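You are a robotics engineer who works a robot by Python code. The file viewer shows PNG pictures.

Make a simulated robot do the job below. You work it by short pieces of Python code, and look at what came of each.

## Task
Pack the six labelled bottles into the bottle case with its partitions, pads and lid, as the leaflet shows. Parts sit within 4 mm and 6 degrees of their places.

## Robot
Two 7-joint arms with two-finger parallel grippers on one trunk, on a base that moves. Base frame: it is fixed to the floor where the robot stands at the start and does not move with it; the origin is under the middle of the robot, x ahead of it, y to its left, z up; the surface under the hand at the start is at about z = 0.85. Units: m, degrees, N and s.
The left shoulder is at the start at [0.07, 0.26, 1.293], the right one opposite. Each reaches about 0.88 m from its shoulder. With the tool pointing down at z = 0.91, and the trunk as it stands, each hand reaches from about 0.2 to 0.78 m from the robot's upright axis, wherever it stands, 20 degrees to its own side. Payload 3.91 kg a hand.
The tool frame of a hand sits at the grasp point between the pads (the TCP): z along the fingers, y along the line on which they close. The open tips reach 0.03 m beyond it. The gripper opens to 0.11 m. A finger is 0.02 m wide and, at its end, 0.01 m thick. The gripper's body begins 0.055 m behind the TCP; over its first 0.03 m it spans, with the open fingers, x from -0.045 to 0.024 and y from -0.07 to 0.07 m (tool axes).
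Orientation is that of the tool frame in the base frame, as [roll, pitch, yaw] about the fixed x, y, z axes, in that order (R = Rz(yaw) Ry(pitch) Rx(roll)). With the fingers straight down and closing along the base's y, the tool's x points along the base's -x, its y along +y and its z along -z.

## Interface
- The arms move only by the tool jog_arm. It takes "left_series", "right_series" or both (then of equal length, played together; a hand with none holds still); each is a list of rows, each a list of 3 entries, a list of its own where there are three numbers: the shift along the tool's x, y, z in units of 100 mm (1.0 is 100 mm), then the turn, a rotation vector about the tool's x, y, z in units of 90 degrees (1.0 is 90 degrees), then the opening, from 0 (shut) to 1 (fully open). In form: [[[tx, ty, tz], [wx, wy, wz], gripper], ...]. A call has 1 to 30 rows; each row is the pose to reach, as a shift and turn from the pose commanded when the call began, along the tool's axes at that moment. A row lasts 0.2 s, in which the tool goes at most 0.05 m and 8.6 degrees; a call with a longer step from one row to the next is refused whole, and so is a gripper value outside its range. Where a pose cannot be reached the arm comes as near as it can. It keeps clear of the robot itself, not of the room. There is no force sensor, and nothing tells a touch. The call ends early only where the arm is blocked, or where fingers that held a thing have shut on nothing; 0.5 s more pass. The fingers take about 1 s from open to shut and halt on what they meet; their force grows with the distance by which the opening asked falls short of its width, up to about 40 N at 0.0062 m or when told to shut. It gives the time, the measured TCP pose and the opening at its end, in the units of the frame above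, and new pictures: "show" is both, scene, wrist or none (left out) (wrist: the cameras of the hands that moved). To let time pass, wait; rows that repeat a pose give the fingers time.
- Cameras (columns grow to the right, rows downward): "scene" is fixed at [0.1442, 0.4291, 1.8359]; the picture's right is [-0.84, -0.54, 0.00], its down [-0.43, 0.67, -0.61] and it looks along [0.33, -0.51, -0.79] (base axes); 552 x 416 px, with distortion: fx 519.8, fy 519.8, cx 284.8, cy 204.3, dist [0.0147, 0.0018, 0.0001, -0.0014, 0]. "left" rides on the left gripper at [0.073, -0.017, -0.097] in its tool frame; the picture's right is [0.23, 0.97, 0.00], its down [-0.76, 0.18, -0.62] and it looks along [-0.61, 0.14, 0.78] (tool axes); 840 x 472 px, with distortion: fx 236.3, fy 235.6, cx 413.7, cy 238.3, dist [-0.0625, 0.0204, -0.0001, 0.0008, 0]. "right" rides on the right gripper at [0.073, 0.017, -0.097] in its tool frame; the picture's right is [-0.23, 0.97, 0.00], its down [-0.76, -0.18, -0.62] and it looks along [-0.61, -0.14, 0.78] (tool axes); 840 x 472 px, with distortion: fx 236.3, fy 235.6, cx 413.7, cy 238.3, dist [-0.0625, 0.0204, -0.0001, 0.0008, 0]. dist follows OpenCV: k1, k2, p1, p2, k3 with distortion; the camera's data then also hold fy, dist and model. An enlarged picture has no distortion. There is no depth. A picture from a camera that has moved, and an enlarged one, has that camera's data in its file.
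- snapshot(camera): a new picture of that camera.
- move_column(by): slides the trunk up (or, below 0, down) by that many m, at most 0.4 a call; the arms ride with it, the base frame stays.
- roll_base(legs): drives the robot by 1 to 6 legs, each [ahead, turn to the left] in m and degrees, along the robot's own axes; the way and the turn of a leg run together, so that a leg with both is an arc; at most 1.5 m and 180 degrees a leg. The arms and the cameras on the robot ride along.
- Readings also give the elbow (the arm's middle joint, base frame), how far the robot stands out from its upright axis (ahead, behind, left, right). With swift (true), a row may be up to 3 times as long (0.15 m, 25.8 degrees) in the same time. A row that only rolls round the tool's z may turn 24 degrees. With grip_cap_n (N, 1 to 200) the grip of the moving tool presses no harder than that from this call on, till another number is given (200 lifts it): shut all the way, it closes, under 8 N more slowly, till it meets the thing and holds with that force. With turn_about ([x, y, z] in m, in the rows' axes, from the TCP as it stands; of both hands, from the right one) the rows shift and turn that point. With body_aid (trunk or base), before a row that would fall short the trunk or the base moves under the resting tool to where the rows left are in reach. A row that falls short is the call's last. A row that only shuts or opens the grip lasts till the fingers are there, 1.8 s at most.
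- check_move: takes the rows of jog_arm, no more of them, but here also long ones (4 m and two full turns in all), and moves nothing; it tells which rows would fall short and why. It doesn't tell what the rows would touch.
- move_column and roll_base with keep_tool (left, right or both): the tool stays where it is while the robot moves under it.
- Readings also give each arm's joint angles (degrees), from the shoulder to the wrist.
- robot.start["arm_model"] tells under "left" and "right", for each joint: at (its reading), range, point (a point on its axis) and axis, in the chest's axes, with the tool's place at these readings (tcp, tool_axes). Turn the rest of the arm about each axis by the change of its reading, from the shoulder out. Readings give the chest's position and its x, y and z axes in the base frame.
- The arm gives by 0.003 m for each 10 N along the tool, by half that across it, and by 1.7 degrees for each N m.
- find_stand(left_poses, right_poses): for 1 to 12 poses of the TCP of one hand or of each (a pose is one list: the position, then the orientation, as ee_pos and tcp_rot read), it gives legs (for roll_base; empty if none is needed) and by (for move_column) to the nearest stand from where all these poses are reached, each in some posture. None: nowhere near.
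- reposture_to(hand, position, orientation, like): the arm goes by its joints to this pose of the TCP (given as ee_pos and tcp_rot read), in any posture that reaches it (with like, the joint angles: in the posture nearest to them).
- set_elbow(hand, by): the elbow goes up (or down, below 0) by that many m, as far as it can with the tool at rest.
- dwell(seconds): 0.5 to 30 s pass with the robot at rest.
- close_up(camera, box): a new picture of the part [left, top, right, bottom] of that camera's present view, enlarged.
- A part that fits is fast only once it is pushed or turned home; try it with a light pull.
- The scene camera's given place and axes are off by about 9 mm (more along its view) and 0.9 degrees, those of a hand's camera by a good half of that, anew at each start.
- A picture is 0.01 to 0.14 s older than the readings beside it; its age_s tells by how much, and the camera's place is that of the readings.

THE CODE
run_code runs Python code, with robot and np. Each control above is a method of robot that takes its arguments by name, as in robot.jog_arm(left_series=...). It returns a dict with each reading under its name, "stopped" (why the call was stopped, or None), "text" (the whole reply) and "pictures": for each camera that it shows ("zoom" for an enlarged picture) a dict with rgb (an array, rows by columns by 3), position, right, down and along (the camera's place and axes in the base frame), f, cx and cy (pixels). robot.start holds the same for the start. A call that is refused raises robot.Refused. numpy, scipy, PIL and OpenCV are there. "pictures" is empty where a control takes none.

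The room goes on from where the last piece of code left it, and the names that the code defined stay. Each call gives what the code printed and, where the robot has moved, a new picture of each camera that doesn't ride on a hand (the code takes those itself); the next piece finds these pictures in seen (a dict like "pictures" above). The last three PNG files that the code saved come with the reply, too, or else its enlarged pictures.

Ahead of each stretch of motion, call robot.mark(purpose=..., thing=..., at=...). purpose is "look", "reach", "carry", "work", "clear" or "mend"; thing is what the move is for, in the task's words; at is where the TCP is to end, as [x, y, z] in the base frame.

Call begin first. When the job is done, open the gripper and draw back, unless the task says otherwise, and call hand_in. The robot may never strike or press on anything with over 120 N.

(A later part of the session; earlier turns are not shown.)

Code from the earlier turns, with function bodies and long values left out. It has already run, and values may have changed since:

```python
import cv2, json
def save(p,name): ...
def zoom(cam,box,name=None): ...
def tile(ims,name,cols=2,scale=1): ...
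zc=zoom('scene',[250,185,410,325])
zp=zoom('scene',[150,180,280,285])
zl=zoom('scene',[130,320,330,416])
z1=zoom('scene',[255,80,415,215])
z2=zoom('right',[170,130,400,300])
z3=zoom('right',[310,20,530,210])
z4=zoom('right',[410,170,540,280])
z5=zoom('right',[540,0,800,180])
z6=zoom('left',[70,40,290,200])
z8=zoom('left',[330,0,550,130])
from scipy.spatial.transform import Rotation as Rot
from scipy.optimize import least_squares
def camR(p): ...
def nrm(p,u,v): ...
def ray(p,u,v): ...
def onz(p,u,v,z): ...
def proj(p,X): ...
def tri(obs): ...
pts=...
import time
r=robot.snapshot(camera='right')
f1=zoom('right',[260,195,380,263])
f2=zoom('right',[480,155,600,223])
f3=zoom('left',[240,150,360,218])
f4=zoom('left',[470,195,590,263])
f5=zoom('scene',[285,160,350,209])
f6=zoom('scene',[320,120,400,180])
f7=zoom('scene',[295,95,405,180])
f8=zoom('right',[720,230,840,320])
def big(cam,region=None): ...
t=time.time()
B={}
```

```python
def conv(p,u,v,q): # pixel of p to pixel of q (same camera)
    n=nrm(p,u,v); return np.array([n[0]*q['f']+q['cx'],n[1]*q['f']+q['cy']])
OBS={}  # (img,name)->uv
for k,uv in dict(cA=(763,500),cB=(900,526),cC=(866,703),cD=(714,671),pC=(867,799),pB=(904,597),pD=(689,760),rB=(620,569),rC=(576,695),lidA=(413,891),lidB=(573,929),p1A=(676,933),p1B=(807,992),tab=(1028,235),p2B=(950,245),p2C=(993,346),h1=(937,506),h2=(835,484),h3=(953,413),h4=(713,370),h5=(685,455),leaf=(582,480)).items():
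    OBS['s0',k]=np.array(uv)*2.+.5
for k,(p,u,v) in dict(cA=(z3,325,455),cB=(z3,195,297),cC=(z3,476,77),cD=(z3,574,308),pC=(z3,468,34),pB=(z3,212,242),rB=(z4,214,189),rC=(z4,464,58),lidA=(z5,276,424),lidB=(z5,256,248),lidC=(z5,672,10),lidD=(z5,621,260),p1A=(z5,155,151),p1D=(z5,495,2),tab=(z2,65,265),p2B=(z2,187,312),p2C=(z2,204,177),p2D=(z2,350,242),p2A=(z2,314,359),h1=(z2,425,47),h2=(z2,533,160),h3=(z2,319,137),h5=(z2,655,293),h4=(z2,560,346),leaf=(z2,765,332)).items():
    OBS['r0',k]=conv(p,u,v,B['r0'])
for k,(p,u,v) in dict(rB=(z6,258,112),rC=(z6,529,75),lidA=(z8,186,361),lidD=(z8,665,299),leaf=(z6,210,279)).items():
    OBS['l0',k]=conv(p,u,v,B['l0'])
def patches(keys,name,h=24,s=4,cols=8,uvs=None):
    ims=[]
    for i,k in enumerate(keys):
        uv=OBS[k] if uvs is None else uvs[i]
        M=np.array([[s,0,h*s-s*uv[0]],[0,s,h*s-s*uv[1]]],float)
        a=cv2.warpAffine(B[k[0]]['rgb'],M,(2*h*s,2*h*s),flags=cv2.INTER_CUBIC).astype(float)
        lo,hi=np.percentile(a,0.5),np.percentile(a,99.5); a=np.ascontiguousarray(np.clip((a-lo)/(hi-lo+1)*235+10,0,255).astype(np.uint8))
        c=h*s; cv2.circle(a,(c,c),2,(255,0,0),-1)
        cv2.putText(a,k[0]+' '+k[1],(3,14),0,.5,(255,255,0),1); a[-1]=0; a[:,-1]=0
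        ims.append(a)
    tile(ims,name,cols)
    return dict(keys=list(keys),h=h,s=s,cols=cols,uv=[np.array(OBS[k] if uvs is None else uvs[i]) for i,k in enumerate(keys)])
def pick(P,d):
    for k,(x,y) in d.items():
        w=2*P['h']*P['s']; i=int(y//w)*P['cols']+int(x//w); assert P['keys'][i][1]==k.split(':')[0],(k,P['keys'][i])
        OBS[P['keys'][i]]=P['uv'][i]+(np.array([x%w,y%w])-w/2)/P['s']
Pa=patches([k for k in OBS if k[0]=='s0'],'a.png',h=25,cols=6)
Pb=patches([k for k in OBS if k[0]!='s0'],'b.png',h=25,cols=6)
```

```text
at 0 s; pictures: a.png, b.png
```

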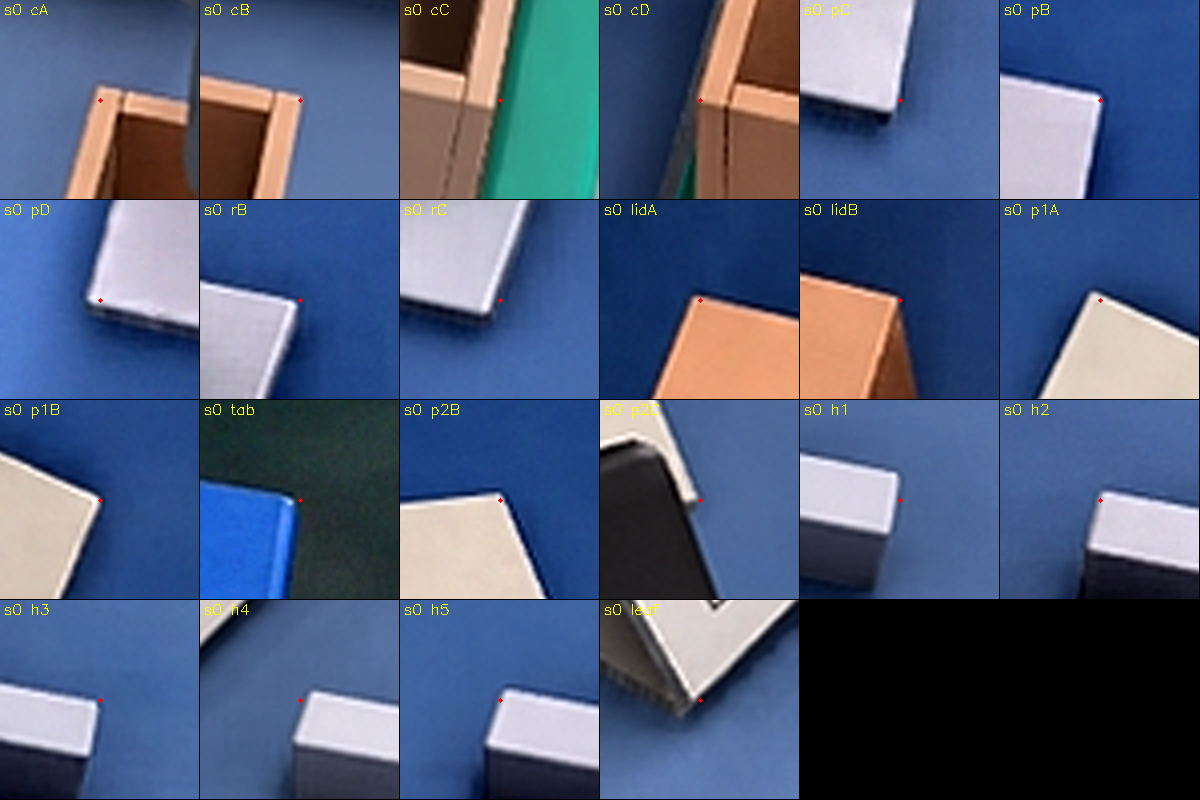

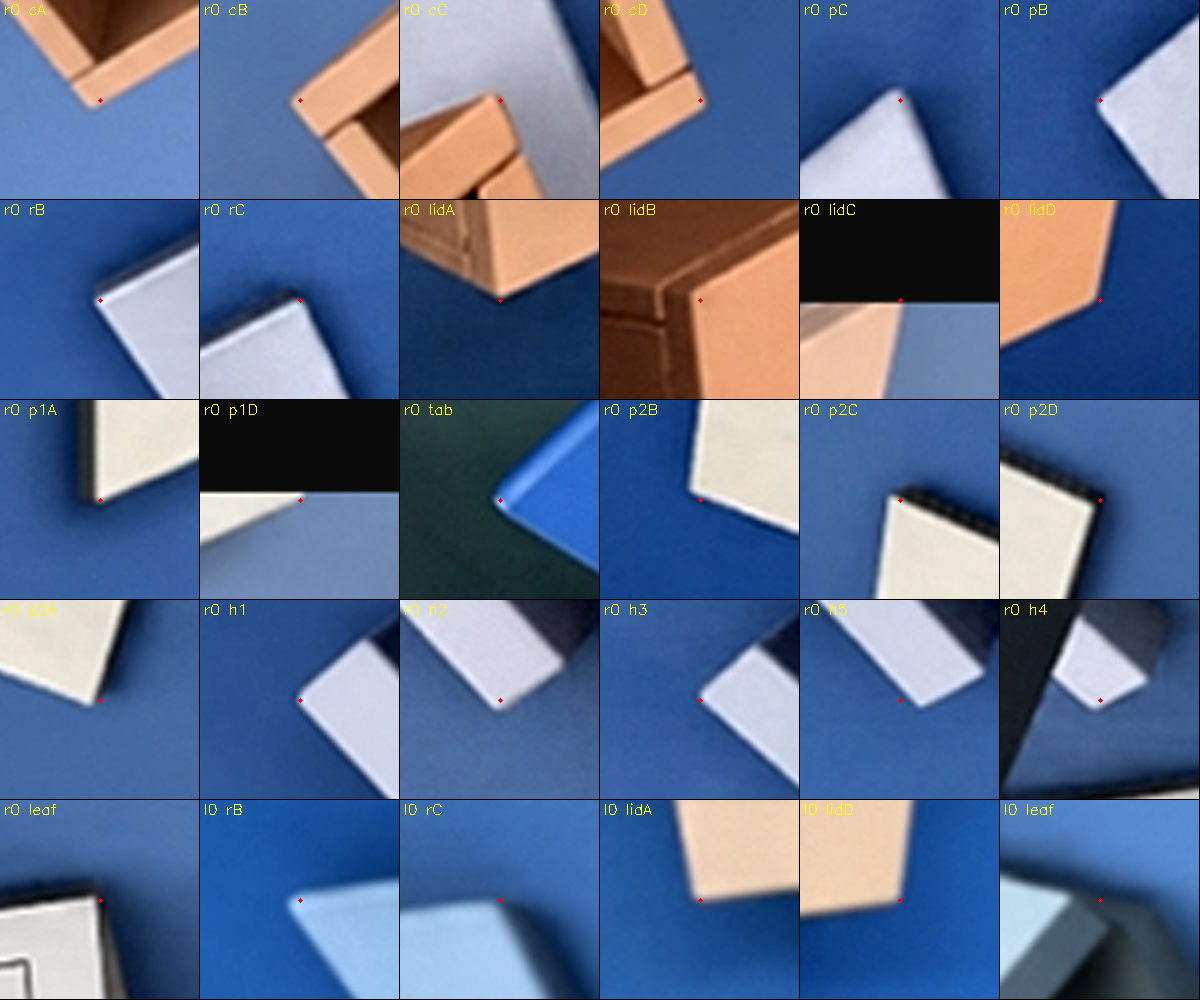

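```python
pick(Pa,dict(cA=(97,86),cB=(302,94),cC=(493,108),cD=(699,102),pC=(895,111),pB=(1102,94),pD=(88,302),rB=(298,302),rC=(490,312),lidA=(696,295),lidB=(899,297),p1A=(1093,291),p1B=(101,497),tab=(298,497),p2B=(501,492),p2C=(698,501),h1=(898,473),h2=(1100,492),h3=(99,701),h4=(311,691),h5=(504,689),leaf=(695,699)))
pick(Pb,dict(cA=(92,110),cB=(290,101),cC=(497,94),cD=(707,104),pC=(902,87),pB=(1097,103),rB=(95,301),rC=(301,300),lidA=(499,297),lidB=(692,293),lidC=(902,299),lidD=(1098,298),p1A=(96,502),tab=(495,501),p2B=(691,491),p2C=(890,495),p2D=(1093,506),p2A=(92,706),h1=(298,699),h2=(500,711),h3=(698,696),h5=(921,708),h4=(1096,710),leaf=(98,896),**{'rB:l':(287,901),'rC:l':(499,902),'lidA:l':(695,901),'lidD:l':(901,902),'leaf:l':(1072,897)}))
del OBS['r0','p1D']
# finger tip corners: name f+/-x +/-y
FING=[('r0','right',0.11,(1,-1),conv(f1,469,88,B['r0'])),('r0','right',.11,(-1,-1),conv(f1,559,257,B['r0'])),('r0','right',.11,(1,1),conv(f2,224,96,B['r0'])),('r0','right',.11,(-1,1),conv(f2,218,307,B['r0'])),
('l0','left',.11,(1,-1),conv(f3,580,116,B['l0'])),('l0','left',.11,(-1,-1),conv(f3,583,330,B['l0'])),('l0','left',.11,(1,1),conv(f4,277,77,B['l0'])),('l0','left',.11,(-1,1),conv(f4,183,246,B['l0']))]
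def nom(cam):
    s=1 if cam=='right' else -1
    return dict(position=np.array([.073,.017*s,-.097]),right=np.array([-.2273*s,.9738,0]),down=np.array([-.7616,-.1779*s,-.6231]),along=np.array([-.6068,-.1414*s,.7822]))
def RE(e): return Rot.from_euler('xyz',e,degrees=True).as_matrix()
# tips seen from other cameras: (img, world point, uv)
st=robot.start
def tw(r,h,x): return np.array(r[h+'_ee_pos'])+RE(r[h+'_tcp_rot'])@np.array(x)
KN=[('s0',tw(st,'right',[.01,-.055,.03]),conv(f6,221,276,B['s0']),4.),('r0',tw(st,'left',[.01,-.055,.03]),conv(f8,431,76,B['r0']),5.)]
for k,o in pts.items():
    if k in('x1a','x1b','x2a','x2b','La','Lb'):
        for (p,u,v),im in zip(o,('s0','r0','l0')): OBS[im,k]=conv(p,u,v,B[im])
SIG={k:5. for k in('x1a','x1b','x2a','x2b','La','Lb')}; SIG['tab']=2.; SIG['leaf']=2.
RECT={'c':[.40,-.12,.33,.18,.12,.96],'lid':[.44,.3,.33,.19,.13,.885],'p1':[.28,.22,.2,.17,.11,.853],'p2':[.52,-.55,.9,.17,.11,.853],'p':[.4,-.12,.33,.22,.16,.853]}
CS={'A':(1,-1),'B':(-1,-1),'C':(-1,1),'D':(1,1)}
def rc(q,c):
    a,b=CS[c] if isinstance(c,str) else c; x,y=a*q[4]/2,b*q[3]/2; return np.array([q[0]+np.cos(q[2])*x-np.sin(q[2])*y,q[1]+np.sin(q[2])*x+np.cos(q[2])*y,q[5]])
def adj(p,*cs):
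    R=camR(p); t=np.array(p['position'],float)
    for c in cs: t=t+R@c[:3]; R=R@Rot.from_rotvec(c[3:]).as_matrix()
    q=dict(p); q.update(position=t,right=R[:,0],down=R[:,1],along=R[:,2]); return q
CAL={}
def bundle(verbose=True):
    isrect=lambda n:n[:-1] in RECT and n[-1] in CS
    free=sorted({n for i,n in OBS if not isrect(n) and sum(1 for j,m in OBS if m==n)>1})
    ims=sorted({i for i,n in OBS}|{k[0] for k in KN})
    P={('cam',c):np.zeros(6) for c in('scene','left','right')}
    for i in ims:
        if B[i]['cam']!='scene': P['st',i]=np.zeros(6)
    for k in RECT: P['rect',k]=np.array(RECT[k],float)
    for n in free: P['pt',n]=tri([(B[i],*OBS[i,m]) for i,m in OBS if m==n])[0]
    P['fin',0]=np.array([.01,0,.03])
    ks=list(P); ix=np.cumsum([0]+[len(P[k]) for k in ks]); x0=np.concatenate([P[k] for k in ks])
    def un(x): return {k:x[ix[j]:ix[j+1]] for j,k in enumerate(ks)}
    def res(x,lab=None):
        Q=un(x); r=[]
        def add(l,v):
            r.append(np.atleast_1d(v))
            if lab is not None: lab.append((l,v))
        C={i:adj(B[i],*([Q['st',i]] if ('st',i) in Q else []),Q['cam',B[i]['cam']]) for i in ims}
        CR={i:np.stack([C[i]['right'],C[i]['down'],C[i]['along']],1) for i in ims}
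        def pj(i,X):
            c=(X-C[i]['position'])@CR[i]; return c[:2]/c[2]*C[i]['f']+(C[i]['cx'],C[i]['cy'])
        for (i,n),uv in OBS.items():
            if isrect(n): X=rc(Q['rect',n[:-1]],n[-1])
            elif n in free: X=Q['pt',n]
            else: continue
            add((i,n),(pj(i,X)-uv)/SIG.get((i,n),SIG.get(n,.8)))
        for i,X,uv,s in KN: add((i,'kn'),(pj(i,X)-uv)/s)
        fx,fy,fz=Q['fin',0]
        for i,h,w,(a,b),uv in FING:
            q=adj({**B[i],**nom(h)},Q['cam',h]); add((i,'fin'),(proj(q,[a*fx,b*(w/2+fy),fz])[0]-uv)/3.)
        add('finprior',(Q['fin',0]-[.01,0,.03])/.0007)
        add('sc',Q['cam','scene']/np.array([.006,.006,.009,.01,.01,.01]))
        for h in('left','right'): add(h,Q['cam',h]/np.array([.003,.003,.005,.006,.006,.006]))
        for k in ks:
            if k[0]=='st': add(k,Q[k]/np.array([.0007]*3+[.001]*3))
            if k[0]=='rect': add(k,(Q[k]-P[k])/np.array([.1,.1,1,.1,.1,.1]))
        add('pads',(Q['rect','p1'][3:]-Q['rect','p2'][3:])/.0003)
        add('plate',(Q['rect','p'][2]-Q['rect','c'][2])/.01)
        add('tab',(Q['rect','p2'][5]-Q['pt','tab'][2]-.003)/.0015)
        add('rz',(Q['pt','rB'][2]-Q['pt','rC'][2])/.0002)
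        add('rz2',(Q['pt','rB'][2]-Q['rect','p'][5])/.001)
        add('rz3',(Q['rect','p1'][5]-Q['rect','p'][5])/.0015)
        for n in('h2','h3','h4','h5'): add(n,(Q['pt',n][2]-Q['pt','h1'][2])/.0002)
        return np.concatenate(r)
    s=least_squares(res,x0,x_scale='jac',loss='soft_l1',f_scale=2.,max_nfev=60); Q=un(s.x); sd=un(np.sqrt(np.diag(np.linalg.pinv(s.jac.T@s.jac))))
    CAL.clear(); CAL.update(Q)
    for k in RECT: RECT[k]=Q['rect',k].copy()
    lab=[];res(s.x,lab); print('cost',s.cost,len(s.fun)-len(s.x),[(l,np.round(v,1)) for l,v in lab if np.abs(v).max()>2.2])
    if verbose:
        for k in ks:
            if k[0]!='pt' or verbose>1: print(k,Q[k],'+-',np.round(sd[k]*1000,1))
def cal(i):
    p=B[i] if isinstance(i,str) else i
    return adj(p,*([CAL['st',i]] if isinstance(i,str) and ('st',i) in CAL else []),CAL['cam',p['cam']])
bundle(2)
```

```text
cost 16.20575889782966 125 []
('cam', 'scene') [ 0.0026 -0.0023  0.003   0.0051  0.0167 -0.0077] +- [1.8 1.8 2.4 1.8 1.9 1.7]
('cam', 'left') [-0.0031  0.0021  0.0059  0.0014  0.0047  0.0025] +- [0.4 0.7 0.9 3.9 2.3 1.8]
('cam', 'right') [-0.0012  0.002   0.0042  0.0059 -0.0076 -0.0011] +- [0.3 0.5 0.9 2.  1.8 1.6]
('st', 'l0') [ 0.0004 -0.0003 -0.0002  0.0002  0.0003 -0.0001] +- [0.7 0.6 0.6 1.  1.  1. ]
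('st', 'r0') [ 0.0004 -0.      0.      0.0002 -0.0001  0.0001] +- [0.7 0.6 0.6 1.  1.  1. ]
('rect', 'c') [ 0.3859 -0.1197  0.331   0.1751  0.1175  0.977 ] +- [0.8 0.7 1.9 0.7 0.4 1.3]
('rect', 'lid') [0.4382 0.2864 0.3382 0.1834 0.1253 0.8872] +- [0.9 1.1 2.  0.7 0.4 1.4]
('rect', 'p1') [0.2854 0.2045 0.145  0.1664 0.1089 0.8542] +- [0.9 0.9 4.3 1.  0.5 1.6]
('rect', 'p2') [ 0.5157 -0.6094  0.7357  0.1664  0.109   0.8542] +- [1.7 2.6 2.5 0.9 0.5 1.6]
('rect', 'p') [ 0.3857 -0.1195  0.3311  0.2085  0.1511  0.855 ] +- [0.9 0.8 2.1 0.8 0.6 1.6]
('pt', 'La') [ 0.6958 -0.0998  0.9236] +- [2.2 2.2 2.6]
('pt', 'Lb') [0.6433 0.057  0.9209] +- [1.9 1.4 2.7]
('pt', 'h1') [ 0.3707 -0.3514  0.8628] +- [1.1 1.6 1.9]
('pt', 'h2') [ 0.4645 -0.319   0.8627] +- [1.2 1.4 2. ]
('pt', 'h3') [ 0.4097 -0.4648  0.8628] +- [1.3 2.  2. ]
('pt', 'h4') [ 0.645  -0.3836  0.8628] +- [1.7 1.7 2. ]
('pt', 'h5') [ 0.6061 -0.2706  0.8627] +- [1.5 1.3 1.9]
('pt', 'leaf') [ 0.6748 -0.1905  0.8569] +- [1.7 1.5 2.1]
('pt', 'rB') [ 0.5829 -0.1252  0.8553] +- [1.2 0.9 1.6]
('pt', 'rC') [0.5377 0.0063 0.8553] +- [1.1 0.6 1.6]
('pt', 'tab') [ 0.4647 -0.7758  0.851 ] +- [2.  4.  2.2]
('pt', 'x1a') [ 0.5916 -0.1046  0.9248] +- [1.5 2.  2.3]
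('pt', 'x1b') [ 0.5571 -0.003   0.9248] +- [1.4 1.5 2.3]
('pt', 'x2a') [ 0.6392 -0.0888  0.9241] +- [1.8 2.  2.5]
('pt', 'x2b') [0.6042 0.0128 0.9242] +- [1.6 1.5 2.4]
('fin', 0) [0.0098 0.0007 0.03  ] +- [0.2 0.4 0.6]
at 0 s; pictures: none, as the robot has not moved
```

```python
def ortho(p,O,ex,ey,w,h,res=0.00025,grid=0.01,lines=None,norm=False):
    # plane through O; picture right=ex, up=ey
    O=np.array(O,float);ex=np.array(ex,float);ey=np.array(ey,float)
    W,H=int(round(w/res)),int(round(h/res)); u,v=np.meshgrid((np.arange(W)-W//2)*res,-(np.arange(H)-H//2)*res)
    X=O+u[...,None]*ex+v[...,None]*ey; uv=proj(p,X.reshape(-1,3)).reshape(H,W,2).astype(np.float32)
    a=cv2.remap(p['rgb'],uv[...,0],uv[...,1],cv2.INTER_CUBIC)
    if norm: a=np.clip(a*(235./np.percentile(a,99)),0,255).astype(np.uint8)
    if grid:
        for i in range(-int(w/2/grid),int(w/2/grid)+1):
            for j in range(-int(h/2/grid),int(h/2/grid)+1):
                cv2.circle(a,(int(round(W//2+i*grid/res)),int(round(H//2-j*grid/res))),2 if i==0 or j==0 else 1,(255,0,0),-1)
    for l in lines or []:
        q=[(int(round((W//2+x/res)*16)),int(round((H//2-y/res)*16))) for x,y in l]
        for k in range(len(q)-1): cv2.line(a,q[k],q[k+1],(0,255,0),1,cv2.LINE_AA,4)
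    return a
def axes(yaw): return np.array([np.cos(yaw),np.sin(yaw),0]),np.array([-np.sin(yaw),np.cos(yaw),0])
Z=np.array([0,0,1.])
def cen(q): return np.array([q[0],q[1],q[5]])
q=RECT['p2']; ex,ey=axes(q[2])
o1=ortho(cal('r0'),cen(q),-ey,ex,.2,.125)
PT=lambda n:CAL['pt',n]
ry=np.arctan2(*(PT('rC')-PT('rB'))[[1,0]])-np.pi/2; print(np.degrees(ry)); rx,ryv=axes(ry)
o2=ortho(cal('r0'),(PT('La')+PT('Lb'))/2*[1,1,0]+.89*Z,-ryv,Z,.2,.125)
o3=ortho(cal('r0'),(PT('x1a')+PT('x1b'))/2*[1,1,0]+.89*Z,-ryv,Z,.2,.125)
q=RECT['c']; ex,ey=axes(q[2])
o4=ortho(cal('r0'),cen(q),-ey,ex,.2,.125)
tile([o1,o2,o3,o4],'a.png')
def caps(p,z,rmin=.01):
    O=np.array([.6,.2,z]);res=.00025
    a=ortho(p,O,[1,0,0],[0,1,0],.3,.3,res,None).astype(int)
    m=((a[...,2]-a[...,1]>55)&(a[...,2]-a[...,0]>75)).astype(np.uint8)
    m=cv2.morphologyEx(m,cv2.MORPH_OPEN,cv2.getStructuringElement(cv2.MORPH_ELLIPSE,(41,41)))
    return a.astype(np.uint8),m
tile([ortho(cal(i),[.62,.27,.955],[0,-1,0],[1,0,0],.26,.2,.0004) for i in('s0','l0','r0')],'b.png')
```

```text
18.97477200495742
at 0 s; pictures: a.png, b.png
```

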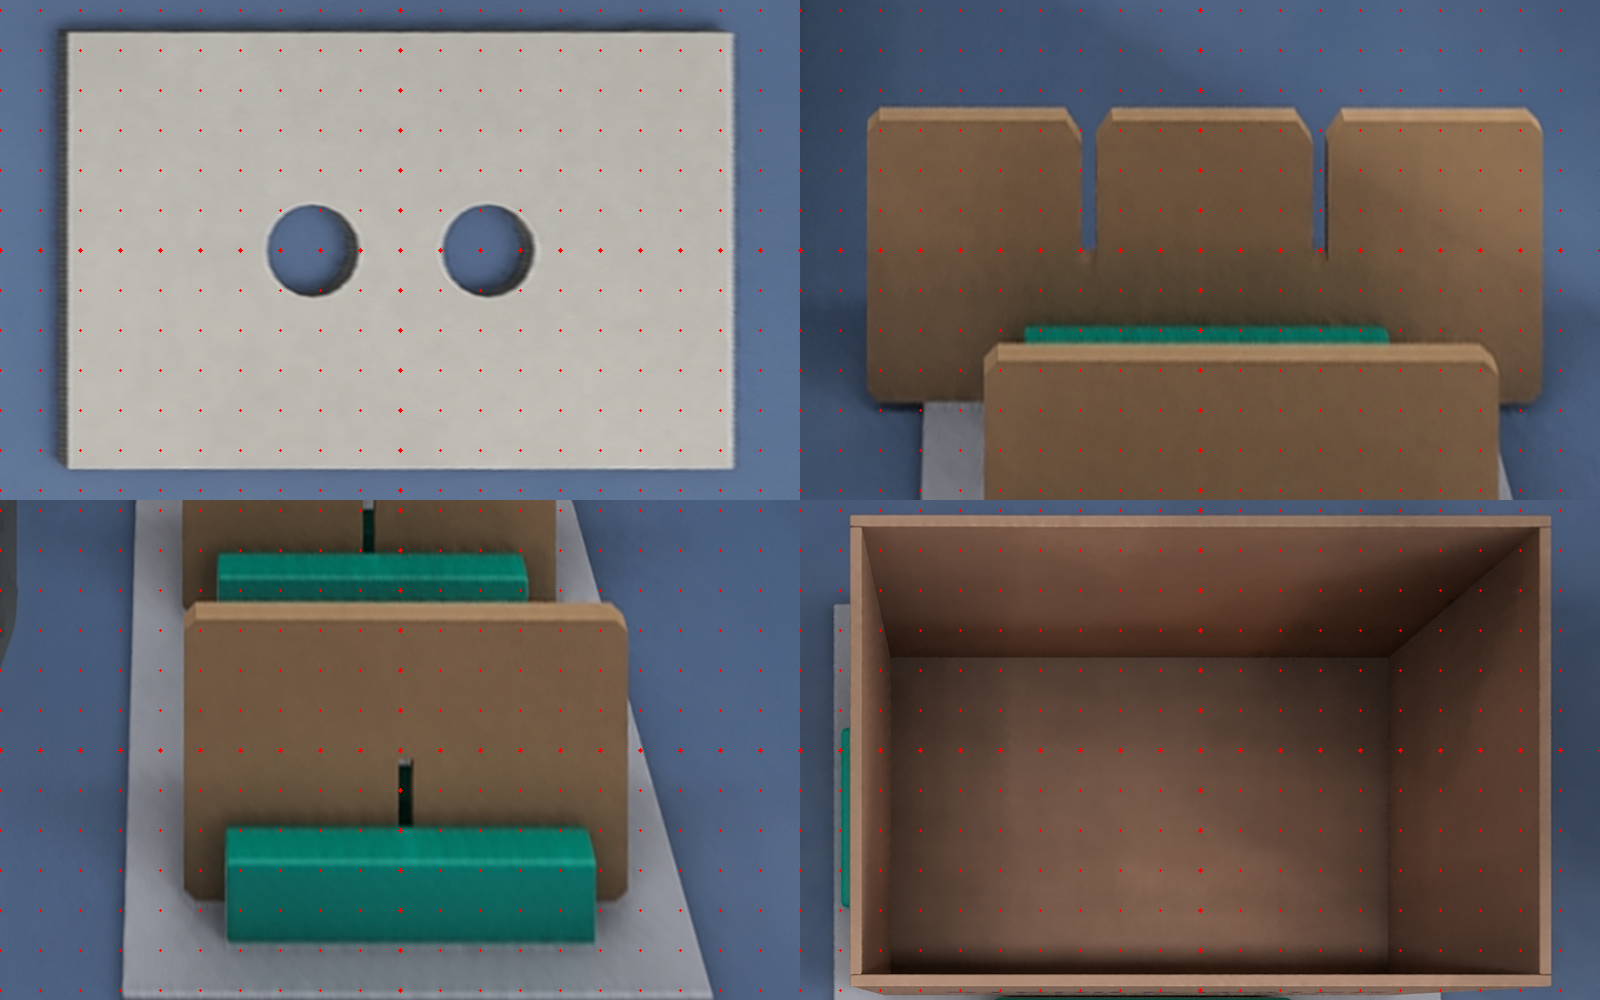

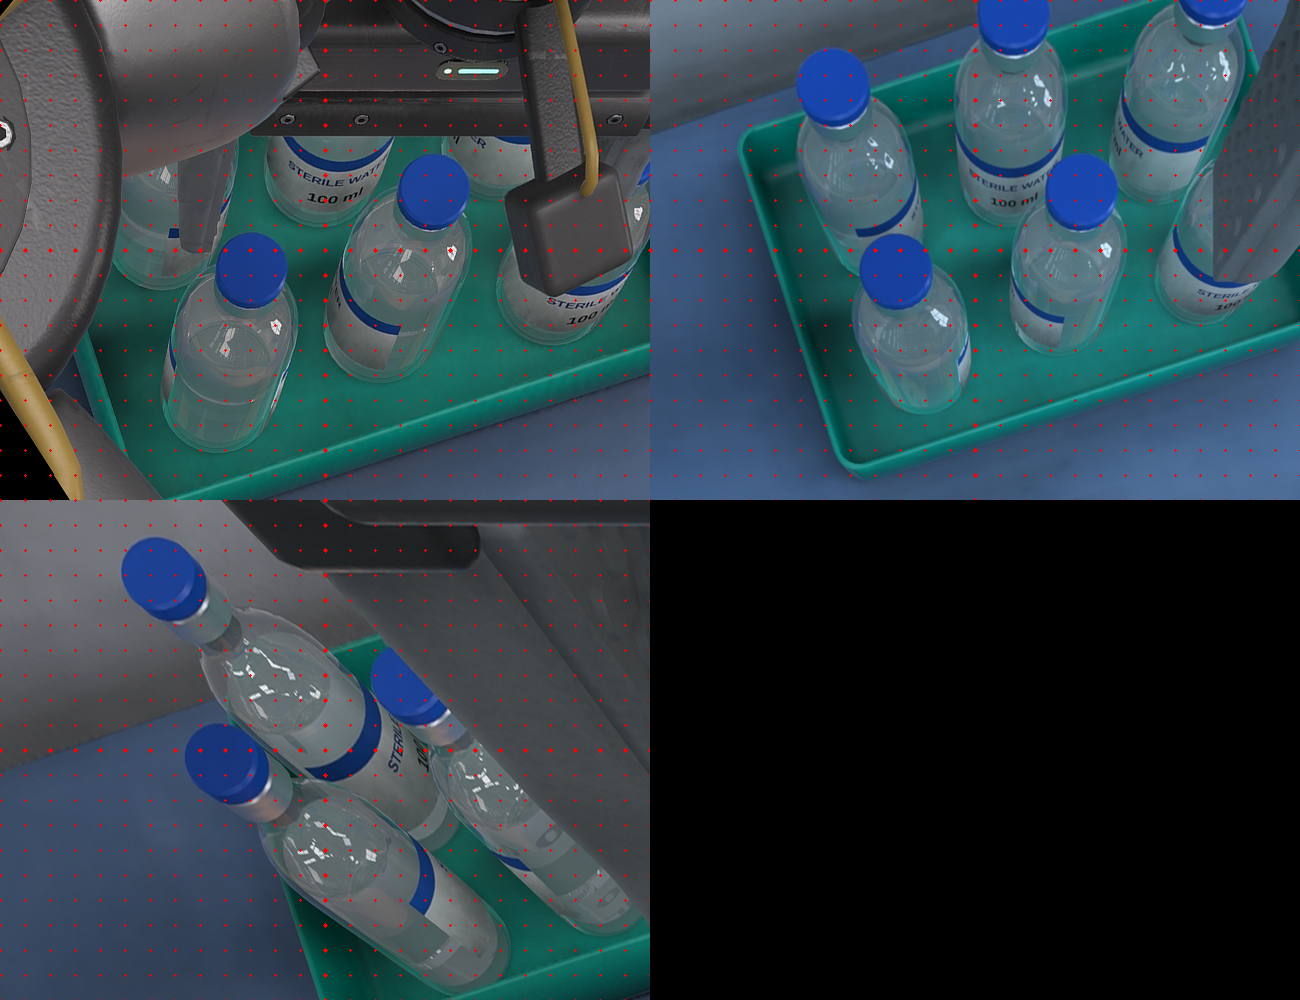

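```python
def toolcam(i):
    p=B[i] if isinstance(i,str) else i
    return adj({**p,**nom(p['cam'])},CAL['cam',p['cam']])
tc=toolcam('r0')
tile([ortho(tc,[.0098,.06,.02],[0,1,0],[0,0,-1],.03,.03,.00006,.005,norm=True),ortho(tc,[0,.0557,.02],[1,0,0],[0,0,-1],.03,.03,.00006,.005,norm=True),ortho(tc,[0,-.0557,.02],[1,0,0],[0,0,-1],.03,.03,.00006,.005,norm=True)],'a.png',3)
def RD(yaw): return RE([180,0,180+yaw])
CMD={h:dict(p=np.array(st['arm_model'][h]['tcp'])+[0,0,1.293],R=RD(0),g=1.) for h in('left','right')}
def rows_of(h,poses):
    c=CMD[h]; return [[(c['R'].T@(np.array(p)-c['p'])*10).tolist(),(Rot.from_matrix(c['R'].T@R).as_rotvec()/(np.pi/2)).tolist(),float(np.clip(g,0,1))] for p,R,g in poses]
def chk(h,poses):
    r=robot.check_move(**{h+'_series':rows_of(h,poses)}); print(r['text']); return r
CY=np.degrees(RECT['c'][2]); C0=cen(RECT['c'])
chk('right',[([.516,-.609,1.0],RD(42),.3),([.516,-.609,.881],RD(42),.3),([.516,-.609,1.0],RD(42),.3),([.386,-.12,1.05],RD(CY),.3),([.386,-.12,.888],RD(CY),.3),([.386,-.12,1.05],RD(CY),.3)])
for s in(90,-90):
    chk('right',[([.386,-.12,1.05],RD(CY),.3),([.67,-.02,1.05],RD(CY+s),.3),([.67,-.02,.92],RD(CY+s),.3),([.67,-.02,1.08],RD(CY+s),.3),([.386,-.12,1.08],RD(CY+s),.3),([.386,-.12,.93],RD(CY+s),.3)])
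```

```text
right hand would fall short: row 1, 2, 3, 4, 5, 6 (row 1: joint 7 at its end (1 is at the shoulder); short by 0.48 m and 36.0 degrees; the last pose is in reach with the trunk moved by -0.25 m; with body_aid the robot looks for a place from which the rows are in reach)
right hand would fall short: row 1, 2, 3, 4, 5, 6 (row 1: joint 7 at its end (1 is at the shoulder); short by 0.024 m and 3.0 degrees; another posture of the arm reaches the last pose; with body_aid the robot looks for a place from which the rows are in reach)
right hand would fall short: row 1, 3, 4 (row 1: joint 7 at its end (1 is at the shoulder); short by 0.024 m and 3.0 degrees; another posture of the arm reaches the last pose; with body_aid the robot looks for a place from which the rows are in reach)
at 0 s; pictures: scene, a.png
```

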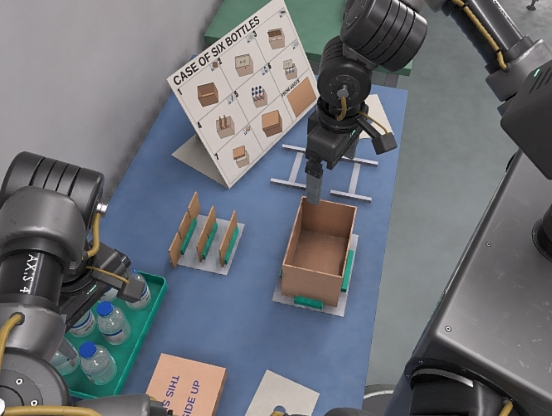

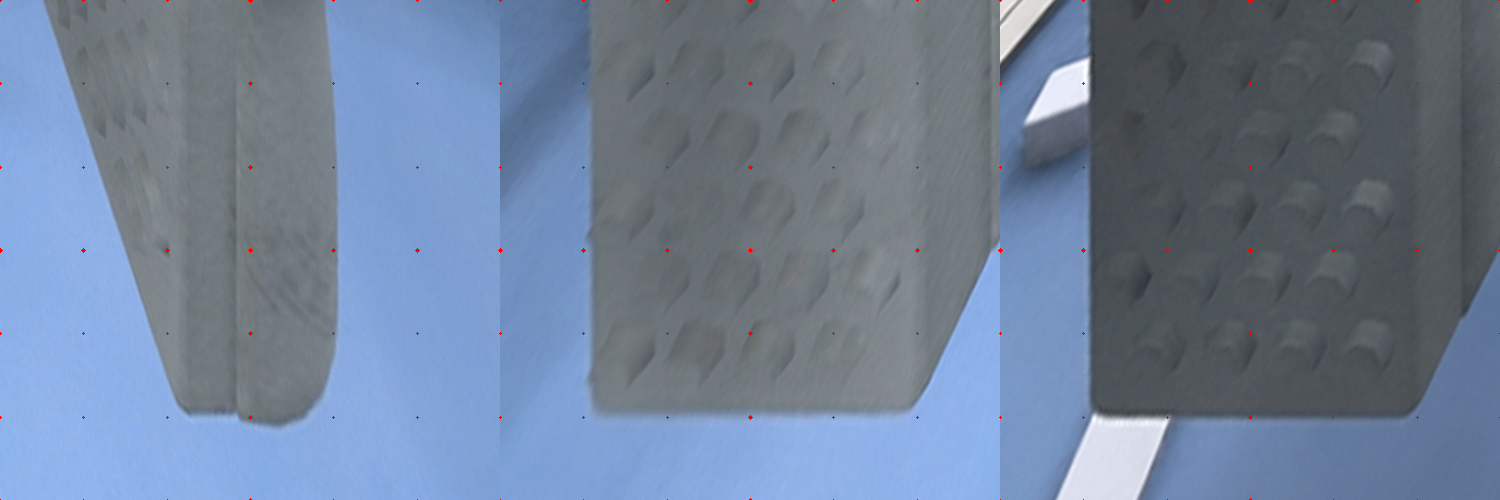

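```python
AM={h:{k:np.array(v,float) for k,v in st['arm_model'][h].items()} for h in('left','right')}
def fk(h,q,full=False):
    m=AM[h];R=np.eye(3);t=np.zeros(3);ps=[];ax=[]
    for i in range(7):
        a=m['axis'][i]/np.linalg.norm(m['axis'][i]);p=m['point'][i]
        ps.append(R@p+t);ax.append(R@a)
        Ri=cv2.Rodrigues(a*np.radians(q[i]-m['at'][i]))[0]; t=t+R@(p-Ri@p); R=R@Ri
    o=(R@m['tcp']+t,R@m['tool_axes'].T)
    return o+(np.array(ps),np.array(ax)) if full else o
def ik(h,p,R,q0,cz=1.293,it=150,pull=.03):
    q=np.array(q0,float);lo,hi=AM[h]['range'].T;mid=(lo+hi)/2;hw=(hi-lo)/2;p=np.array(p)-[0,0,cz]
    for k in range(it):
        P,Rr,ps,ax=fk(h,q,True); e=np.r_[p-P,.3*Rot.from_matrix(R@Rr.T).as_rotvec()]
        J=np.r_[np.cross(ax,P-ps).T,.3*ax.T]; Ji=J.T@np.linalg.inv(J@J.T+1e-4*np.eye(6))
        g=-((q-mid)/hw)**5*pull*(k<it-10)*5
        dq=np.degrees(Ji@e+(np.eye(7)-Ji@J)@g); dq*=min(1,10/max(1e-9,np.abs(dq).max())); q=q+dq; q[:6]=np.clip(q[:6],lo[:6],hi[:6])
    return q,np.linalg.norm(e),ps[3]+[0,0,cz]
for cz in(1.293,1.40):
  print('chest',cz)
  for h,lst in(('right',[('p2',[.516,-.609,.881],42),('p2',[.516,-.609,.881],-138),('caseup',[.386,-.12,1.06],19),('casedn',[.386,-.12,.888],19),('caseup',[.386,-.12,1.06],-161),('long',[.67,-.02,.93],-71),('longup',[.67,-.02,1.06],-71),('caseup',[.386,-.12,1.07],-71),('lid',[.47,.19,.89],-71),('p1',[.285,.2045,.881],8)]),
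    ('left',[('p1',[.285,.2045,.881],8),('p1up',[.285,.2045,1.03],8),('caseup',[.386,-.12,1.1],19),('casedn',[.386,-.12,.888],19),('bot',[.69,.33,.97],19),('bot',[.73,.17,.97],19),('botup',[.73,.17,1.1],19),('bot',[.73,.17,.97],-71),('long',[.67,-.02,.93],-71),('caseup',[.386,-.12,1.07],-71),('lid',[.40,.38,.89],-71)])):
    for n,p,y in lst:
        q=AM[h]['at'].copy(); q[6]+=y*(1 if h=='left' else -1)
        q,e,el=ik(h,p,RD(y),q,cz); print(h,n,y,np.round(q),round(e,4),np.round(el,2))
```

```text
chest 1.293
right p2 42 [  95.   50. -147.   62.  -41.   25. -290.] 0.0015 [ 0.33 -0.54  1.29]
right p2 -138 [  80.   55. -109.   54.  -64.   11. -130.] 0.0 [ 0.3  -0.55  1.24]
right caseup 19 [ 113.   15. -112.  131.  -64.    6. -177.] 0.0 [ 0.42 -0.33  1.42]
right casedn 19 [  90.   11. -125.  117.  -58.  -15. -187.] 0.0 [ 0.45 -0.31  1.28]
right caseup -161 [ 112.   15. -112.  131.  -65.    6.    3.] 0.0 [ 0.42 -0.33  1.42]
right long -71 [  86.  -22. -147.   24.  -43.   55. -126.] 0.0833 [ 0.41 -0.1   1.25]
right longup -71 [ 103.  -19. -147.   36.  -53.   56. -130.] 0.0126 [ 0.42 -0.12  1.35]
right caseup -71 [ 114.   16. -111.  131.  -64.    8.  -86.] 0.0 [ 0.42 -0.33  1.43]
right lid -71 [  80.  -23. -116.   39.  -71.   10. -121.] 0.1466 [ 0.4  -0.09  1.22]
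right p1 8 [  74.  -23. -108.   74.  -78.  -11. -168.] 0.1299 [ 0.39 -0.09  1.19]
left p1 8 [  85.   21. -129.  138.  -63.  -33.  209.] 0.0 [0.43 0.37 1.24]
left p1up 8 [ 124.   11. -141.  144.  -39.  -16.  217.] 0.0925 [0.4  0.32 1.48]
left caseup 19 [105. -18. -92.  91. -83.  14. 218.] 0.0 [0.41 0.12 1.38]
left casedn 19 [ 72. -19. -97.  76. -84. -16. 203.] 0.0012 [0.4  0.11 1.18]
left bot 19 [  89.   11. -127.   26.  -71.   33.  130.] 0.0 [0.45 0.31 1.27]
left bot 19 [  90.   -9. -147.   21.  -34.   65.  176.] 0.1426 [0.44 0.18 1.27]
left botup 19 [ 104.   -9. -147.   29.  -44.   70.  169.] 0.1299 [0.44 0.19 1.36]
left bot -71 [  90.   -9. -147.   21.  -34.   65.   86.] 0.1425 [0.44 0.18 1.27]
left long -71 [  86.  -23. -147.   19.  -25.   64.  111.] 0.1575 [0.41 0.1  1.24]
left caseup -71 [ 111.  -19. -105.   94.  -67.   18.  133.] 0.0 [0.4  0.11 1.41]
left lid -71 [  79.   58. -106.  116.  -69.  -16.   74.] 0.0 [0.29 0.57 1.24]
chest 1.4
right p2 42 [  75.   42. -147.   44.  -26.   31. -284.] 0.0037 [ 0.34 -0.5   1.3 ]
right p2 -138 [  66.   43. -115.   32.  -50.   23. -131.] 0.0 [ 0.34 -0.5   1.27]
right caseup 19 [  98.   13. -119.  124.  -63.   -8. -182.] 0.0 [ 0.44 -0.32  1.44]
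right casedn 19 [  83.    4. -140.  103.  -41.  -17. -195.] 0.0 [ 0.44 -0.27  1.33]
right caseup -161 [  96.   14. -116.  124.  -66.   -9.   -2.] 0.0 [ 0.44 -0.32  1.42]
right long -71 [  74.  -20. -147.   11.   -4.   63.  -92.] 0.2478 [ 0.4  -0.12  1.28]
right longup -71 [  89.  -21. -147.   25.  -48.   54. -129.] 0.057 [ 0.42 -0.11  1.37]
right caseup -71 [  97.   14. -116.  125.  -66.   -7.  -91.] 0.0 [ 0.44 -0.32  1.43]
right lid -71 [  68.  -23. -141.   28.  -56.   21. -117.] 0.225 [ 0.38 -0.09  1.25]
right p1 8 [  57.  -23. -113.   56.  -72.  -21. -185.] 0.1423 [ 0.35 -0.09  1.21]
left p1 8 [  54.   32. -105.  119.  -74.  -43.  183.] 0.0 [0.34 0.43 1.2 ]
left p1up 8 [  99.   12. -141.  144.  -48.  -31.  213.] 0.0 [0.44 0.32 1.43]
left caseup 19 [ 89. -19. -96.  87. -84.  -0. 215.] 0.0 [0.42 0.11 1.39]
left casedn 19 [ 16. -19. -42.  72. -20. -98.  84.] 0.0 [0.19 0.12 1.07]
left bot 19 [  78.    6. -147.   19.  -45.   48.  149.] 0.0208 [0.43 0.28 1.3 ]
left bot 19 [  80.   -5. -147.   15.   -3.   64.  203.] 0.2267 [0.43 0.19 1.29]
left botup 19 [  93.   -9. -147.   23.  -38.   65.  173.] 0.1306 [0.44 0.18 1.39]
left bot -71 [  80.   -5. -147.   15.   -3.   64.  113.] 0.2265 [0.43 0.19 1.29]
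left long -71 [  74.  -23. -147.    8.   -3.   65.  129.] 0.2489 [0.4  0.11 1.3 ]
left caseup -71 [  94.  -20. -108.   88.  -70.    4.  127.] 0.0 [0.41 0.1  1.41]
left lid -71 [ 57.  54. -93. 100. -62. -24.  59.] 0.0 [0.27 0.55 1.26]
at 0 s; pictures: none, as the robot has not moved
```

```python
def ik(h,p,R,q0,cz=1.293,wm=.004,wq=0.,base=(0,0,0)):
    lo,hi=AM[h]['range'].T;mid=(lo+hi)/2;hw=(hi-lo)/2;Rb=RE([0,0,base[2]]);p=Rb.T@(np.array(p)-[base[0],base[1],cz]);R=Rb.T@R;q0=np.clip(q0,lo+.1,hi-.1)
    def f(q):
        P,Rr=fk(h,q); return np.r_[P-p,.3*Rot.from_matrix(Rr@R.T).as_rotvec(),wm*(np.exp(-(q-lo)/12)+np.exp(-(hi-q)/12)),wq*(q-q0)]
    def J(q):
        P,Rr,ps,ax=fk(h,q,True); return np.r_[np.r_[np.cross(ax,P-ps).T,.3*ax.T]*np.pi/180,np.diag(wm/12*(-np.exp(-(q-lo)/12)+np.exp(-(hi-q)/12))),wq*np.eye(7)]
    s=least_squares(f,q0,J,bounds=(lo,hi),max_nfev=150,gtol=1e-13); q=s.x
    return q,np.linalg.norm(s.fun[:6]),Rb@fk(h,q,True)[2][3]+[base[0],base[1],cz],min((q-lo).min(),(hi-q).min())
def rep(h,n,p,y,cz=1.293,base=(0,0,0),R=None):
    q=AM[h]['at'].copy(); q[6]+=(y-base[2])*(1 if h=='left' else -1); o=[]
    for q0 in(q,np.r_[30,10,-40,80,-20,-90,q[6]-(90 if h=='left' else -90)]):
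        q1,e,el,m=ik(h,p,RD(y) if R is None else R,q0,cz,base=base); o.append(f'{np.round(q1).astype(int)} e{e*1000:.0f} m{m:.0f}')
    print(h[0],n,y,*o)
for cz,base in((1.293,(0,0,0)),(1.293,(0,0,19))):
  print('chest',cz,base)
  for h,lst in(('right',[('p2',[.516,-.609,.881],42),('p2',[.516,-.609,.881],-138),('caseup',[.386,-.12,1.06],19),('casedn',[.386,-.12,.888],19),('caseup',[.386,-.12,1.06],-161),('long',[.67,-.02,.93],-71),('longup',[.67,-.02,1.06],-71),('caseup',[.386,-.12,1.07],-71),('lid',[.47,.19,.90],-71),('lid',[.47,.19,.90],-251),('bot',[.73,.17,.97],-71)]),
    ('left',[('p1',[.285,.2045,.881],8),('p1',[.285,.2045,.881],-172),('p1up',[.32,.15,1.03],-172),('caseup',[.386,-.12,1.1],19),('caseup',[.386,-.12,1.1],-161),('case',[.386,-.18,.98],-71),('bot',[.69,.33,.97],-71),('bot',[.73,.17,.97],-71),('botup',[.73,.17,1.1],-71),('lid',[.40,.38,.89],-71),('lid',[.35,-.02,1.0],-71)])):
    for n,p,y in lst: rep(h,n,p,y,cz,base)
```

```text
chest 1.293 (0, 0, 0)
r p2 42 [  90   32 -147  133  -84  -55 -172] e326 m0 [  32   23   31   67    0 -106  -80] e0 m9
r p2 -138 [  84   55 -119   56  -59   15 -125] e0 m25 [  32   23   31   67    0 -106  100] e0 m9
r caseup 19 [ 111   15 -109  133  -68    5 -172] e13 m0 [  -3  -23   -1  136  -32 -115    3] e161 m0
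r casedn 19 [ 104   -7 -147  121  -34  -14 -172] e29 m0 [   2   -1  -24  118    0 -115    5] e42 m0
r caseup -161 [ 117   13 -119  131  -56    7    4] e0 m13 [  -3  -23    1  138  -24 -115  172] e164 m0
r long -71 [  86  -20 -147   24  -53   46 -136] e10 m0 [ 64 -15  -9  23 -42 -88 130] e0 m8
r longup -71 [ 102  -20 -146   33  -58   55 -135] e1 m1 [  62  -19  -18   49   19 -114   78] e0 m1
r caseup -71 [ 119   13 -119  131  -56    8  -86] e0 m13 [  -3  -23   -1  137  -31 -115   93] e168 m0
r lid -71 [  72  -23  -89   52  -80  -17 -127] e40 m0 [  31  -23  -55   74   33 -109   98] e54 m0
r lid -251 [ 72 -23 -89  52 -80 -17  53] e40 m0 [ 26 -23 -27  71  84 -99 172] e252 m0
r bot -71 [  95  -23 -146   36  -31   41 -111] e127 m0 [ 69 -23 -15  19 -38 -74 137] e115 m0
l p1 8 [ 49  45 -80 130 -84 -32 172] e68 m0 [  43   36 -113  141   84 -115   35] e16 m0
l p1 -172 [  84   21 -129  138  -64  -33   29] e0 m6 [  43   36 -113  141   84 -115 -145] e16 m0
l p1up -172 [ 120    7 -132  144  -44   -7   40] e1 m0 [  59   27 -121  144   84 -115 -131] e117 m0
l caseup 19 [ 105  -23 -104   55  -84   33  172] e130 m0 [  28  -23  -51   98   13 -115   64] e143 m0
l caseup -161 [ 116  -18 -104   94  -66   23   44] e0 m5 [  28  -23  -51   98   13 -115 -116] e143 m0
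l case -71 [ 85 -23 -94  77 -84  -4 119] e23 m0 [  27  -23  -60   88   25 -115  -30] e56 m0
l bot -71 [  91   12 -131   32  -67   34   46] e0 m16 [  53    5    2   56    4 -109  -81] e0 m6
l bot -71 [  90   -7 -147   23  -55   49   67] e19 m0 [ 67  -5  -1  25 -24 -93 -42] e0 m18
l botup -71 [ 103   -6 -147   30  -63   56   63] e19 m0 [  81  -11  -12   18   48 -103 -105] e0 m12
l lid -71 [  89   56 -121  116  -61  -14   76] e0 m23 [   3    1   20  117    0 -115  -91] e43 m0
l lid -71 [ 104   -9 -112  117  -62    2  142] e0 m14 [   9   -9  -44  117    0 -115  -26] e113 m0
chest 1.293 (0, 0, 19)
r p2 42 [  71   56 -147  128  -84  -74 -172] e309 m0 [  15   29   62   78    0 -111  -89] e0 m4
r p2 -138 [  71   87 -106   71  -57   10 -126] e0 m27 [  15   29   62   78    0 -111   91] e0 m4
r caseup 19 [ 131   21 -147  144  -37   -1 -168] e19 m0 [  52   42 -108  144   84 -115   22] e144 m0
r casedn 19 [  81   34 -117  134  -71  -27 -172] e4 m0 [  -8  -23   23  133  -35 -115    4] e42 m0
r caseup -161 [ 131   21 -147  144  -37   -1   12] e19 m0 [  -6  -23   21  144  -24 -115  172] e164 m0
r long -71 [  93   17 -123   66  -61   15 -128] e0 m23 [  39   -1   -3   75    2 -115   91] e0 m0
r longup -71 [ 109   18 -127   74  -65   26 -124] e0 m19 [  51   -2   -1   69    0 -115   92] e75 m0
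r caseup -71 [ 133   21 -147  144  -37    2  -78] e20 m0 [  53   42 -108  144   84 -115  112] e152 m0
r lid -71 [  88   -9 -118   74  -63    6  -95] e0 m14 [  29  -15  -35   82   14 -115  115] e0 m0
r lid -251 [  88   -9 -118   74  -63    6   85] e0 m14 [ 70 -23 147   2  61  60 172] e90 m0
r bot -71 [  90  -14 -147   23  -51   48 -123] e45 m0 [ 74 -15  -4  11   0 -83 105] e19 m8
l p1 8 [ 67  19 -96 116 -84 -23 172] e39 m0 [  -3    2  -31  123    0 -115   20] e39 m0
l p1 -172 [  87    6 -124  123  -61  -20   12] e0 m21 [  -3    2  -31  123    0 -115 -160] e39 m0
l p1up -172 [ 112   -1 -115  127  -57    3   23] e0 m17 [   5   -4  -38  128    0 -115 -153] e140 m0
l caseup 19 [ 96 -23 -85  70 -84  11 172] e127 m0 [  29  -23  -71  101   29 -115   50] e149 m0
l caseup -161 [109 -23 -93  91 -70  16  28] e69 m0 [  29  -23  -71  101   29 -115 -130] e149 m0
l case -71 [ 79 -23 -90  85 -78 -11 105] e119 m0 [  25  -23  -77   95   33 -115  -40] e115 m0
l bot -71 [  89  -13 -147   22  -50   48   57] e53 m0 [ 74 -14  -4  11   0 -82 -76] e28 m9
l bot -71 [  91  -23 -147   26  -43   45   74] e88 m0 [ 72 -23  -9  13 -13 -80 -53] e67 m0
l botup -71 [ 104  -23 -147   30  -45   55   76] e82 m0 [ 85 -23  -1  10 -19 -89 -48] e60 m0
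l lid -71 [  90   27 -121   98  -59   -4   70] e0 m25 [  17   -1   -4  101    0 -115  -86] e27 m0
l lid -71 [  94  -23 -100   97  -78    3  120] e1 m0 [  16  -22  -54   99    0 -115  -33] e90 m0
at 0 s; pictures: none, as the robot has not moved
```

```python
EU,EV=axes(RECT['c'][2])
def cp(u,v,z): return np.array([RECT['c'][0],RECT['c'][1],z])+u*EU+v*EV
LID=cen(RECT['lid'])
PH={'A':[('right',[.516,-.609,.881],-138),('right',cp(0,0,1.03),-161),('right',cp(0,0,.888),-161),('right',[.67,-.02,.93],-71),('right',[.65,-.03,1.04],-71),('right',cp(0,0,1.07),-71),('right',cp(0,-.03,1.07),-161)],
'B':[('left',[.69,.33,.98],-71),('left',[.73,.175,.98],-71),('left',[.70,.16,1.08],-71),('left',cp(.028,-.057,1.11),-71),('left',cp(.028,-.057,.985),-71),('left',cp(-.028,-.057,1.11),-71),('left',cp(-.028,-.057,.985),-71)],
'C':[('left',[.285,.2045,.881],-172),('left',cp(0,0,1.03),-161),('left',cp(0,0,1.0),-161)],
'D':[('left',LID+.10*EV,-71),('right',LID-.10*EV,-251),('right',LID-.10*EV+.1*Z,-251),('left',cp(0,.1,1.03),-71),('right',cp(0,-.1,1.03),-251),('left',cp(0,.1,.98),-71)]}
t=time.time()
for ph,lst in PH.items():
    print(ph,'     ',*[f'{a:5d}' for a in range(-25,26,5)])
    for cz in(1.2,1.25,1.293,1.34,1.4):
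        o=[]
        for hd in range(-25,26,5):
            w=99
            for h,p,y in lst:
                q=AM[h]['at'].copy(); q[:6]=[90,10,-115,90,-60,10]; q[6]+=(y-hd)*(1 if h=='left' else -1)
                q1,e,el,m=ik(h,p,RD(y),q,cz,base=(0,0,hd)); w=min(w,m if e<.001 else -e*1000)
            o.append(f'{w:5.0f}')
        print(f'{cz:7.3f}',*o)
print(time.time()-t)
```

```text
A         -25   -20   -15   -10    -5     0     5    10    15    20    25
  1.200  -129  -103   -76   -47   -19    -2     8     3    -5   -25   -45
  1.250  -132  -106   -79   -51   -23    -4     8     3    -7   -27   -46
  1.293  -135  -110   -84   -56   -29   -10     8     3    -6   -25   -44
  1.340  -140  -115   -90   -63   -37   -18    -2     5     0   -17   -35
  1.400  -149  -126  -102   -75   -51   -33   -15     7     5     0   -13
B         -25   -20   -15   -10    -5     0     5    10    15    20    25
  1.200     8    11    10     5    -2   -23   -48   -74   -98  -123  -147
  1.250    12    14     9     4    -1   -25   -51   -76  -101  -125  -149
  1.293    14    14     9     4    -2   -26   -51   -76  -101  -125  -148
  1.340    16    13     9     4    -5   -26   -51   -75   -99  -124  -148
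  1.400    18    13     8     4   -15   -33   -51   -76  -101  -125  -149
C         -25   -20   -15   -10    -5     0     5    10    15    20    25
  1.200  -103   -89   -74   -58   -40   -22    -4   -25   -50   -74   -98
  1.250   -68   -57   -45   -30   -14     0    -3   -28   -53   -78  -102
  1.293   -33   -25   -14    -2     2     3    -4   -29   -54   -79  -103
  1.340     1     3     5     7     7     3    -5   -29   -54   -78  -102
  1.400    13    15    16    12     7     3    -5   -29   -53   -76   -99
D         -25   -20   -15   -10    -5     0     5    10    15    20    25
  1.200  -171  -145  -119   -92   -65   -38   -11     3    -2   -18   -36
  1.250  -171  -145  -119   -93   -66   -40   -14     3    -1   -17   -35
  1.293  -171  -145  -118   -93   -68   -42   -17     2     1   -10   -30
  1.340  -170  -144  -119   -94   -70   -46   -21     0     2    -7   -30
  1.400  -166  -143  -118   -94   -69   -45   -19     2     2    -6   -28
33.881807804107666
at 0 s; pictures: none, as the robot has not moved
```

```python
ST={h:np.r_[CMD[h]['p'],0,0,0,1.] for h in CMD}   # x y z yaw tiltx tilty grip
def sR(s): return Rot.from_rotvec(np.radians([s[4],s[5],0])).as_matrix()@RD(s[3])
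def rd2s(r,h):
    R=RE(r[h+'_tcp_rot']); z=R[:,2]; a=np.cross(-Z,z); n=np.linalg.norm(a); tv=a/n*np.arctan2(n,-z[2]) if n>1e-9 else np.zeros(3)
    R0=Rot.from_rotvec(-tv).as_matrix()@R; y=np.degrees(np.arctan2(-R0[0,1],R0[1,1])); y+=360*round((ST[h][3]-y)/360)
    return np.r_[r[h+'_ee_pos'],y,np.degrees(tv[:2]),r[h+'_gripper_width']/.11]
def W(p=None,yaw=None,g=None,v=.2,tilt=None,d=None,t=0,dyaw=0): return dict(p=p,yaw=yaw,g=g,v=v,tilt=tilt,d=d,t=t,dyaw=dyaw)
def plan(h,wps,T=.4):
    s=ST[h].copy(); ks=[s.copy()]; ts=[0]
    for w in wps:
        n=s.copy()
        if w['p'] is not None: n[:3]=w['p']
        if w['d'] is not None: n[:3]+=w['d']
        if w['yaw'] is not None: n[3]=w['yaw']
        n[3]+=w['dyaw']
        if w['tilt'] is not None: n[4:6]=w['tilt']
        if w['g'] is not None: n[6]=w['g']/.11
        ts.append(ts[-1]+max(np.linalg.norm(n[:3]-s[:3])/w['v'],np.linalg.norm(n[3:6]-s[3:6])/41.,w['t'],.02)); ks.append(n); s=n
    ks=np.array(ks); N=int(np.ceil((ts[-1]+T)/.2-1e-6)); ts=np.array(ts)*(N*.2-T)/ts[-1]
    return [np.array([np.interp(k*.2-np.linspace(0,T,41),ts,ks[:,j]).mean() for j in range(7)]) for k in range(1,N+1)]
def srows(h,S):
    c=ST[h];Rc=sR(c); return [[(Rc.T@(s[:3]-c[:3])*10).tolist(),(Rot.from_matrix(Rc.T@sR(s)).as_rotvec()/(np.pi/2)).tolist(),float(np.clip(s[6],0,1))] for s in S]
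LOG=[]
def show(r,hs):
    for h in hs:
        m=rd2s(r,h); print(h,'t',r['t'],'at',m[:3],'yaw/tilt',np.round(m[3:6],2),'w',r[h+'_gripper_width'],'err mm',np.round((m[:3]-ST[h][:3])*1000,1),'q',np.round(r[h+'_joint angles']).astype(int))
    if r['stopped']: print('STOPPED',r['stopped'],r['text'])
def play(P,check=False,**kw):
    global LAST
    n=max(len(v) for v in P.values()); P={h:list(v)+[v[-1]]*(n-len(v)) for h,v in P.items()}
    if check:
        k=1 if n<=30 else 2
        print(n,'rows:',robot.check_move(**{h+'_series':srows(h,v[::-1][::k][::-1]) for h,v in P.items()})['text']); return
    for a in range(0,n,30):
        r=robot.jog_arm(**{h+'_series':srows(h,v[a:a+30]) for h,v in P.items()},**kw)
        for h,v in P.items(): ST[h]=v[a:a+30][-1].copy()
        LAST=r; LOG.append((r,{h:ST[h].copy() for h in ST})); show(r,P)
        if r['stopped']: raise RuntimeError('stopped')
    return r
def go(check=False,T=.4,left=None,right=None,**kw):
    return play({h:plan(h,w,T) for h,w in(('left',left),('right',right)) if w},check,**kw)
def grip(h,w,n=1,**kw):
    s=ST[h].copy(); s[6]=w/.11; return play({h:[s]*n},**kw)
def turn(a):
    global LAST
    r=robot.roll_base(legs=[[0,a]]); LAST=r; print(r['text'])
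    for h in ST:
        ST[h][3]+=a; m=rd2s(r,h); ST[h][:4]=m[:4]
    return r
P2=cen(RECT['p2']); Y2=np.degrees(RECT['p2'][2])-180
robot.mark(purpose='reach',thing='bottom pad',at=[P2[0],P2[1],.881])
r=turn(6)
wp=[W([.45,-.25,1.15],yaw=-80,g=.07),W(P2+[0,0.02,.13],yaw=Y2,g=.033),W(P2+[0,0,.075],v=.12)]
go(True,right=wp)
```

```text
t: 1.6
left_ee_pos: [0.5055, 0.3342, 1.1551]
left_tcp_rot: [-180.0, 0.0, -174.1]
left_gripper_width: 0.1096
left_joint angles: [116.4, 34.7, -109.0, 98.2, -83.7, 20.8, 151.1]
left_elbow: [0.321, 0.4871, 1.4302]
right_ee_pos: [0.3822, -0.0656, 1.2057]
right_tcp_rot: [179.9, 0.0, -174.2]
right_gripper_width: 0.1102
right_joint angles: [118.8, 17.6, -85.2, 128.3, -82.5, 29.8, -156.1]
right_elbow: [0.4261, -0.3033, 1.472]
trunk travel left (down, up): [-0.803, 0.137]
robot x, y, heading: [-0.0006, -0.0035, 6.0]
stands out: [0.589, 0.284, 0.528, 0.413]
chest position: [0.0011, -0.0012, 1.2924]
chest axes: [[0.9947, 0.1025, -0.0002], [-0.1025, 0.9947, 0.0006], [0.0003, -0.0006, 1.0]]
25 rows: every row is in reach
at 2 s; pictures: scene
```

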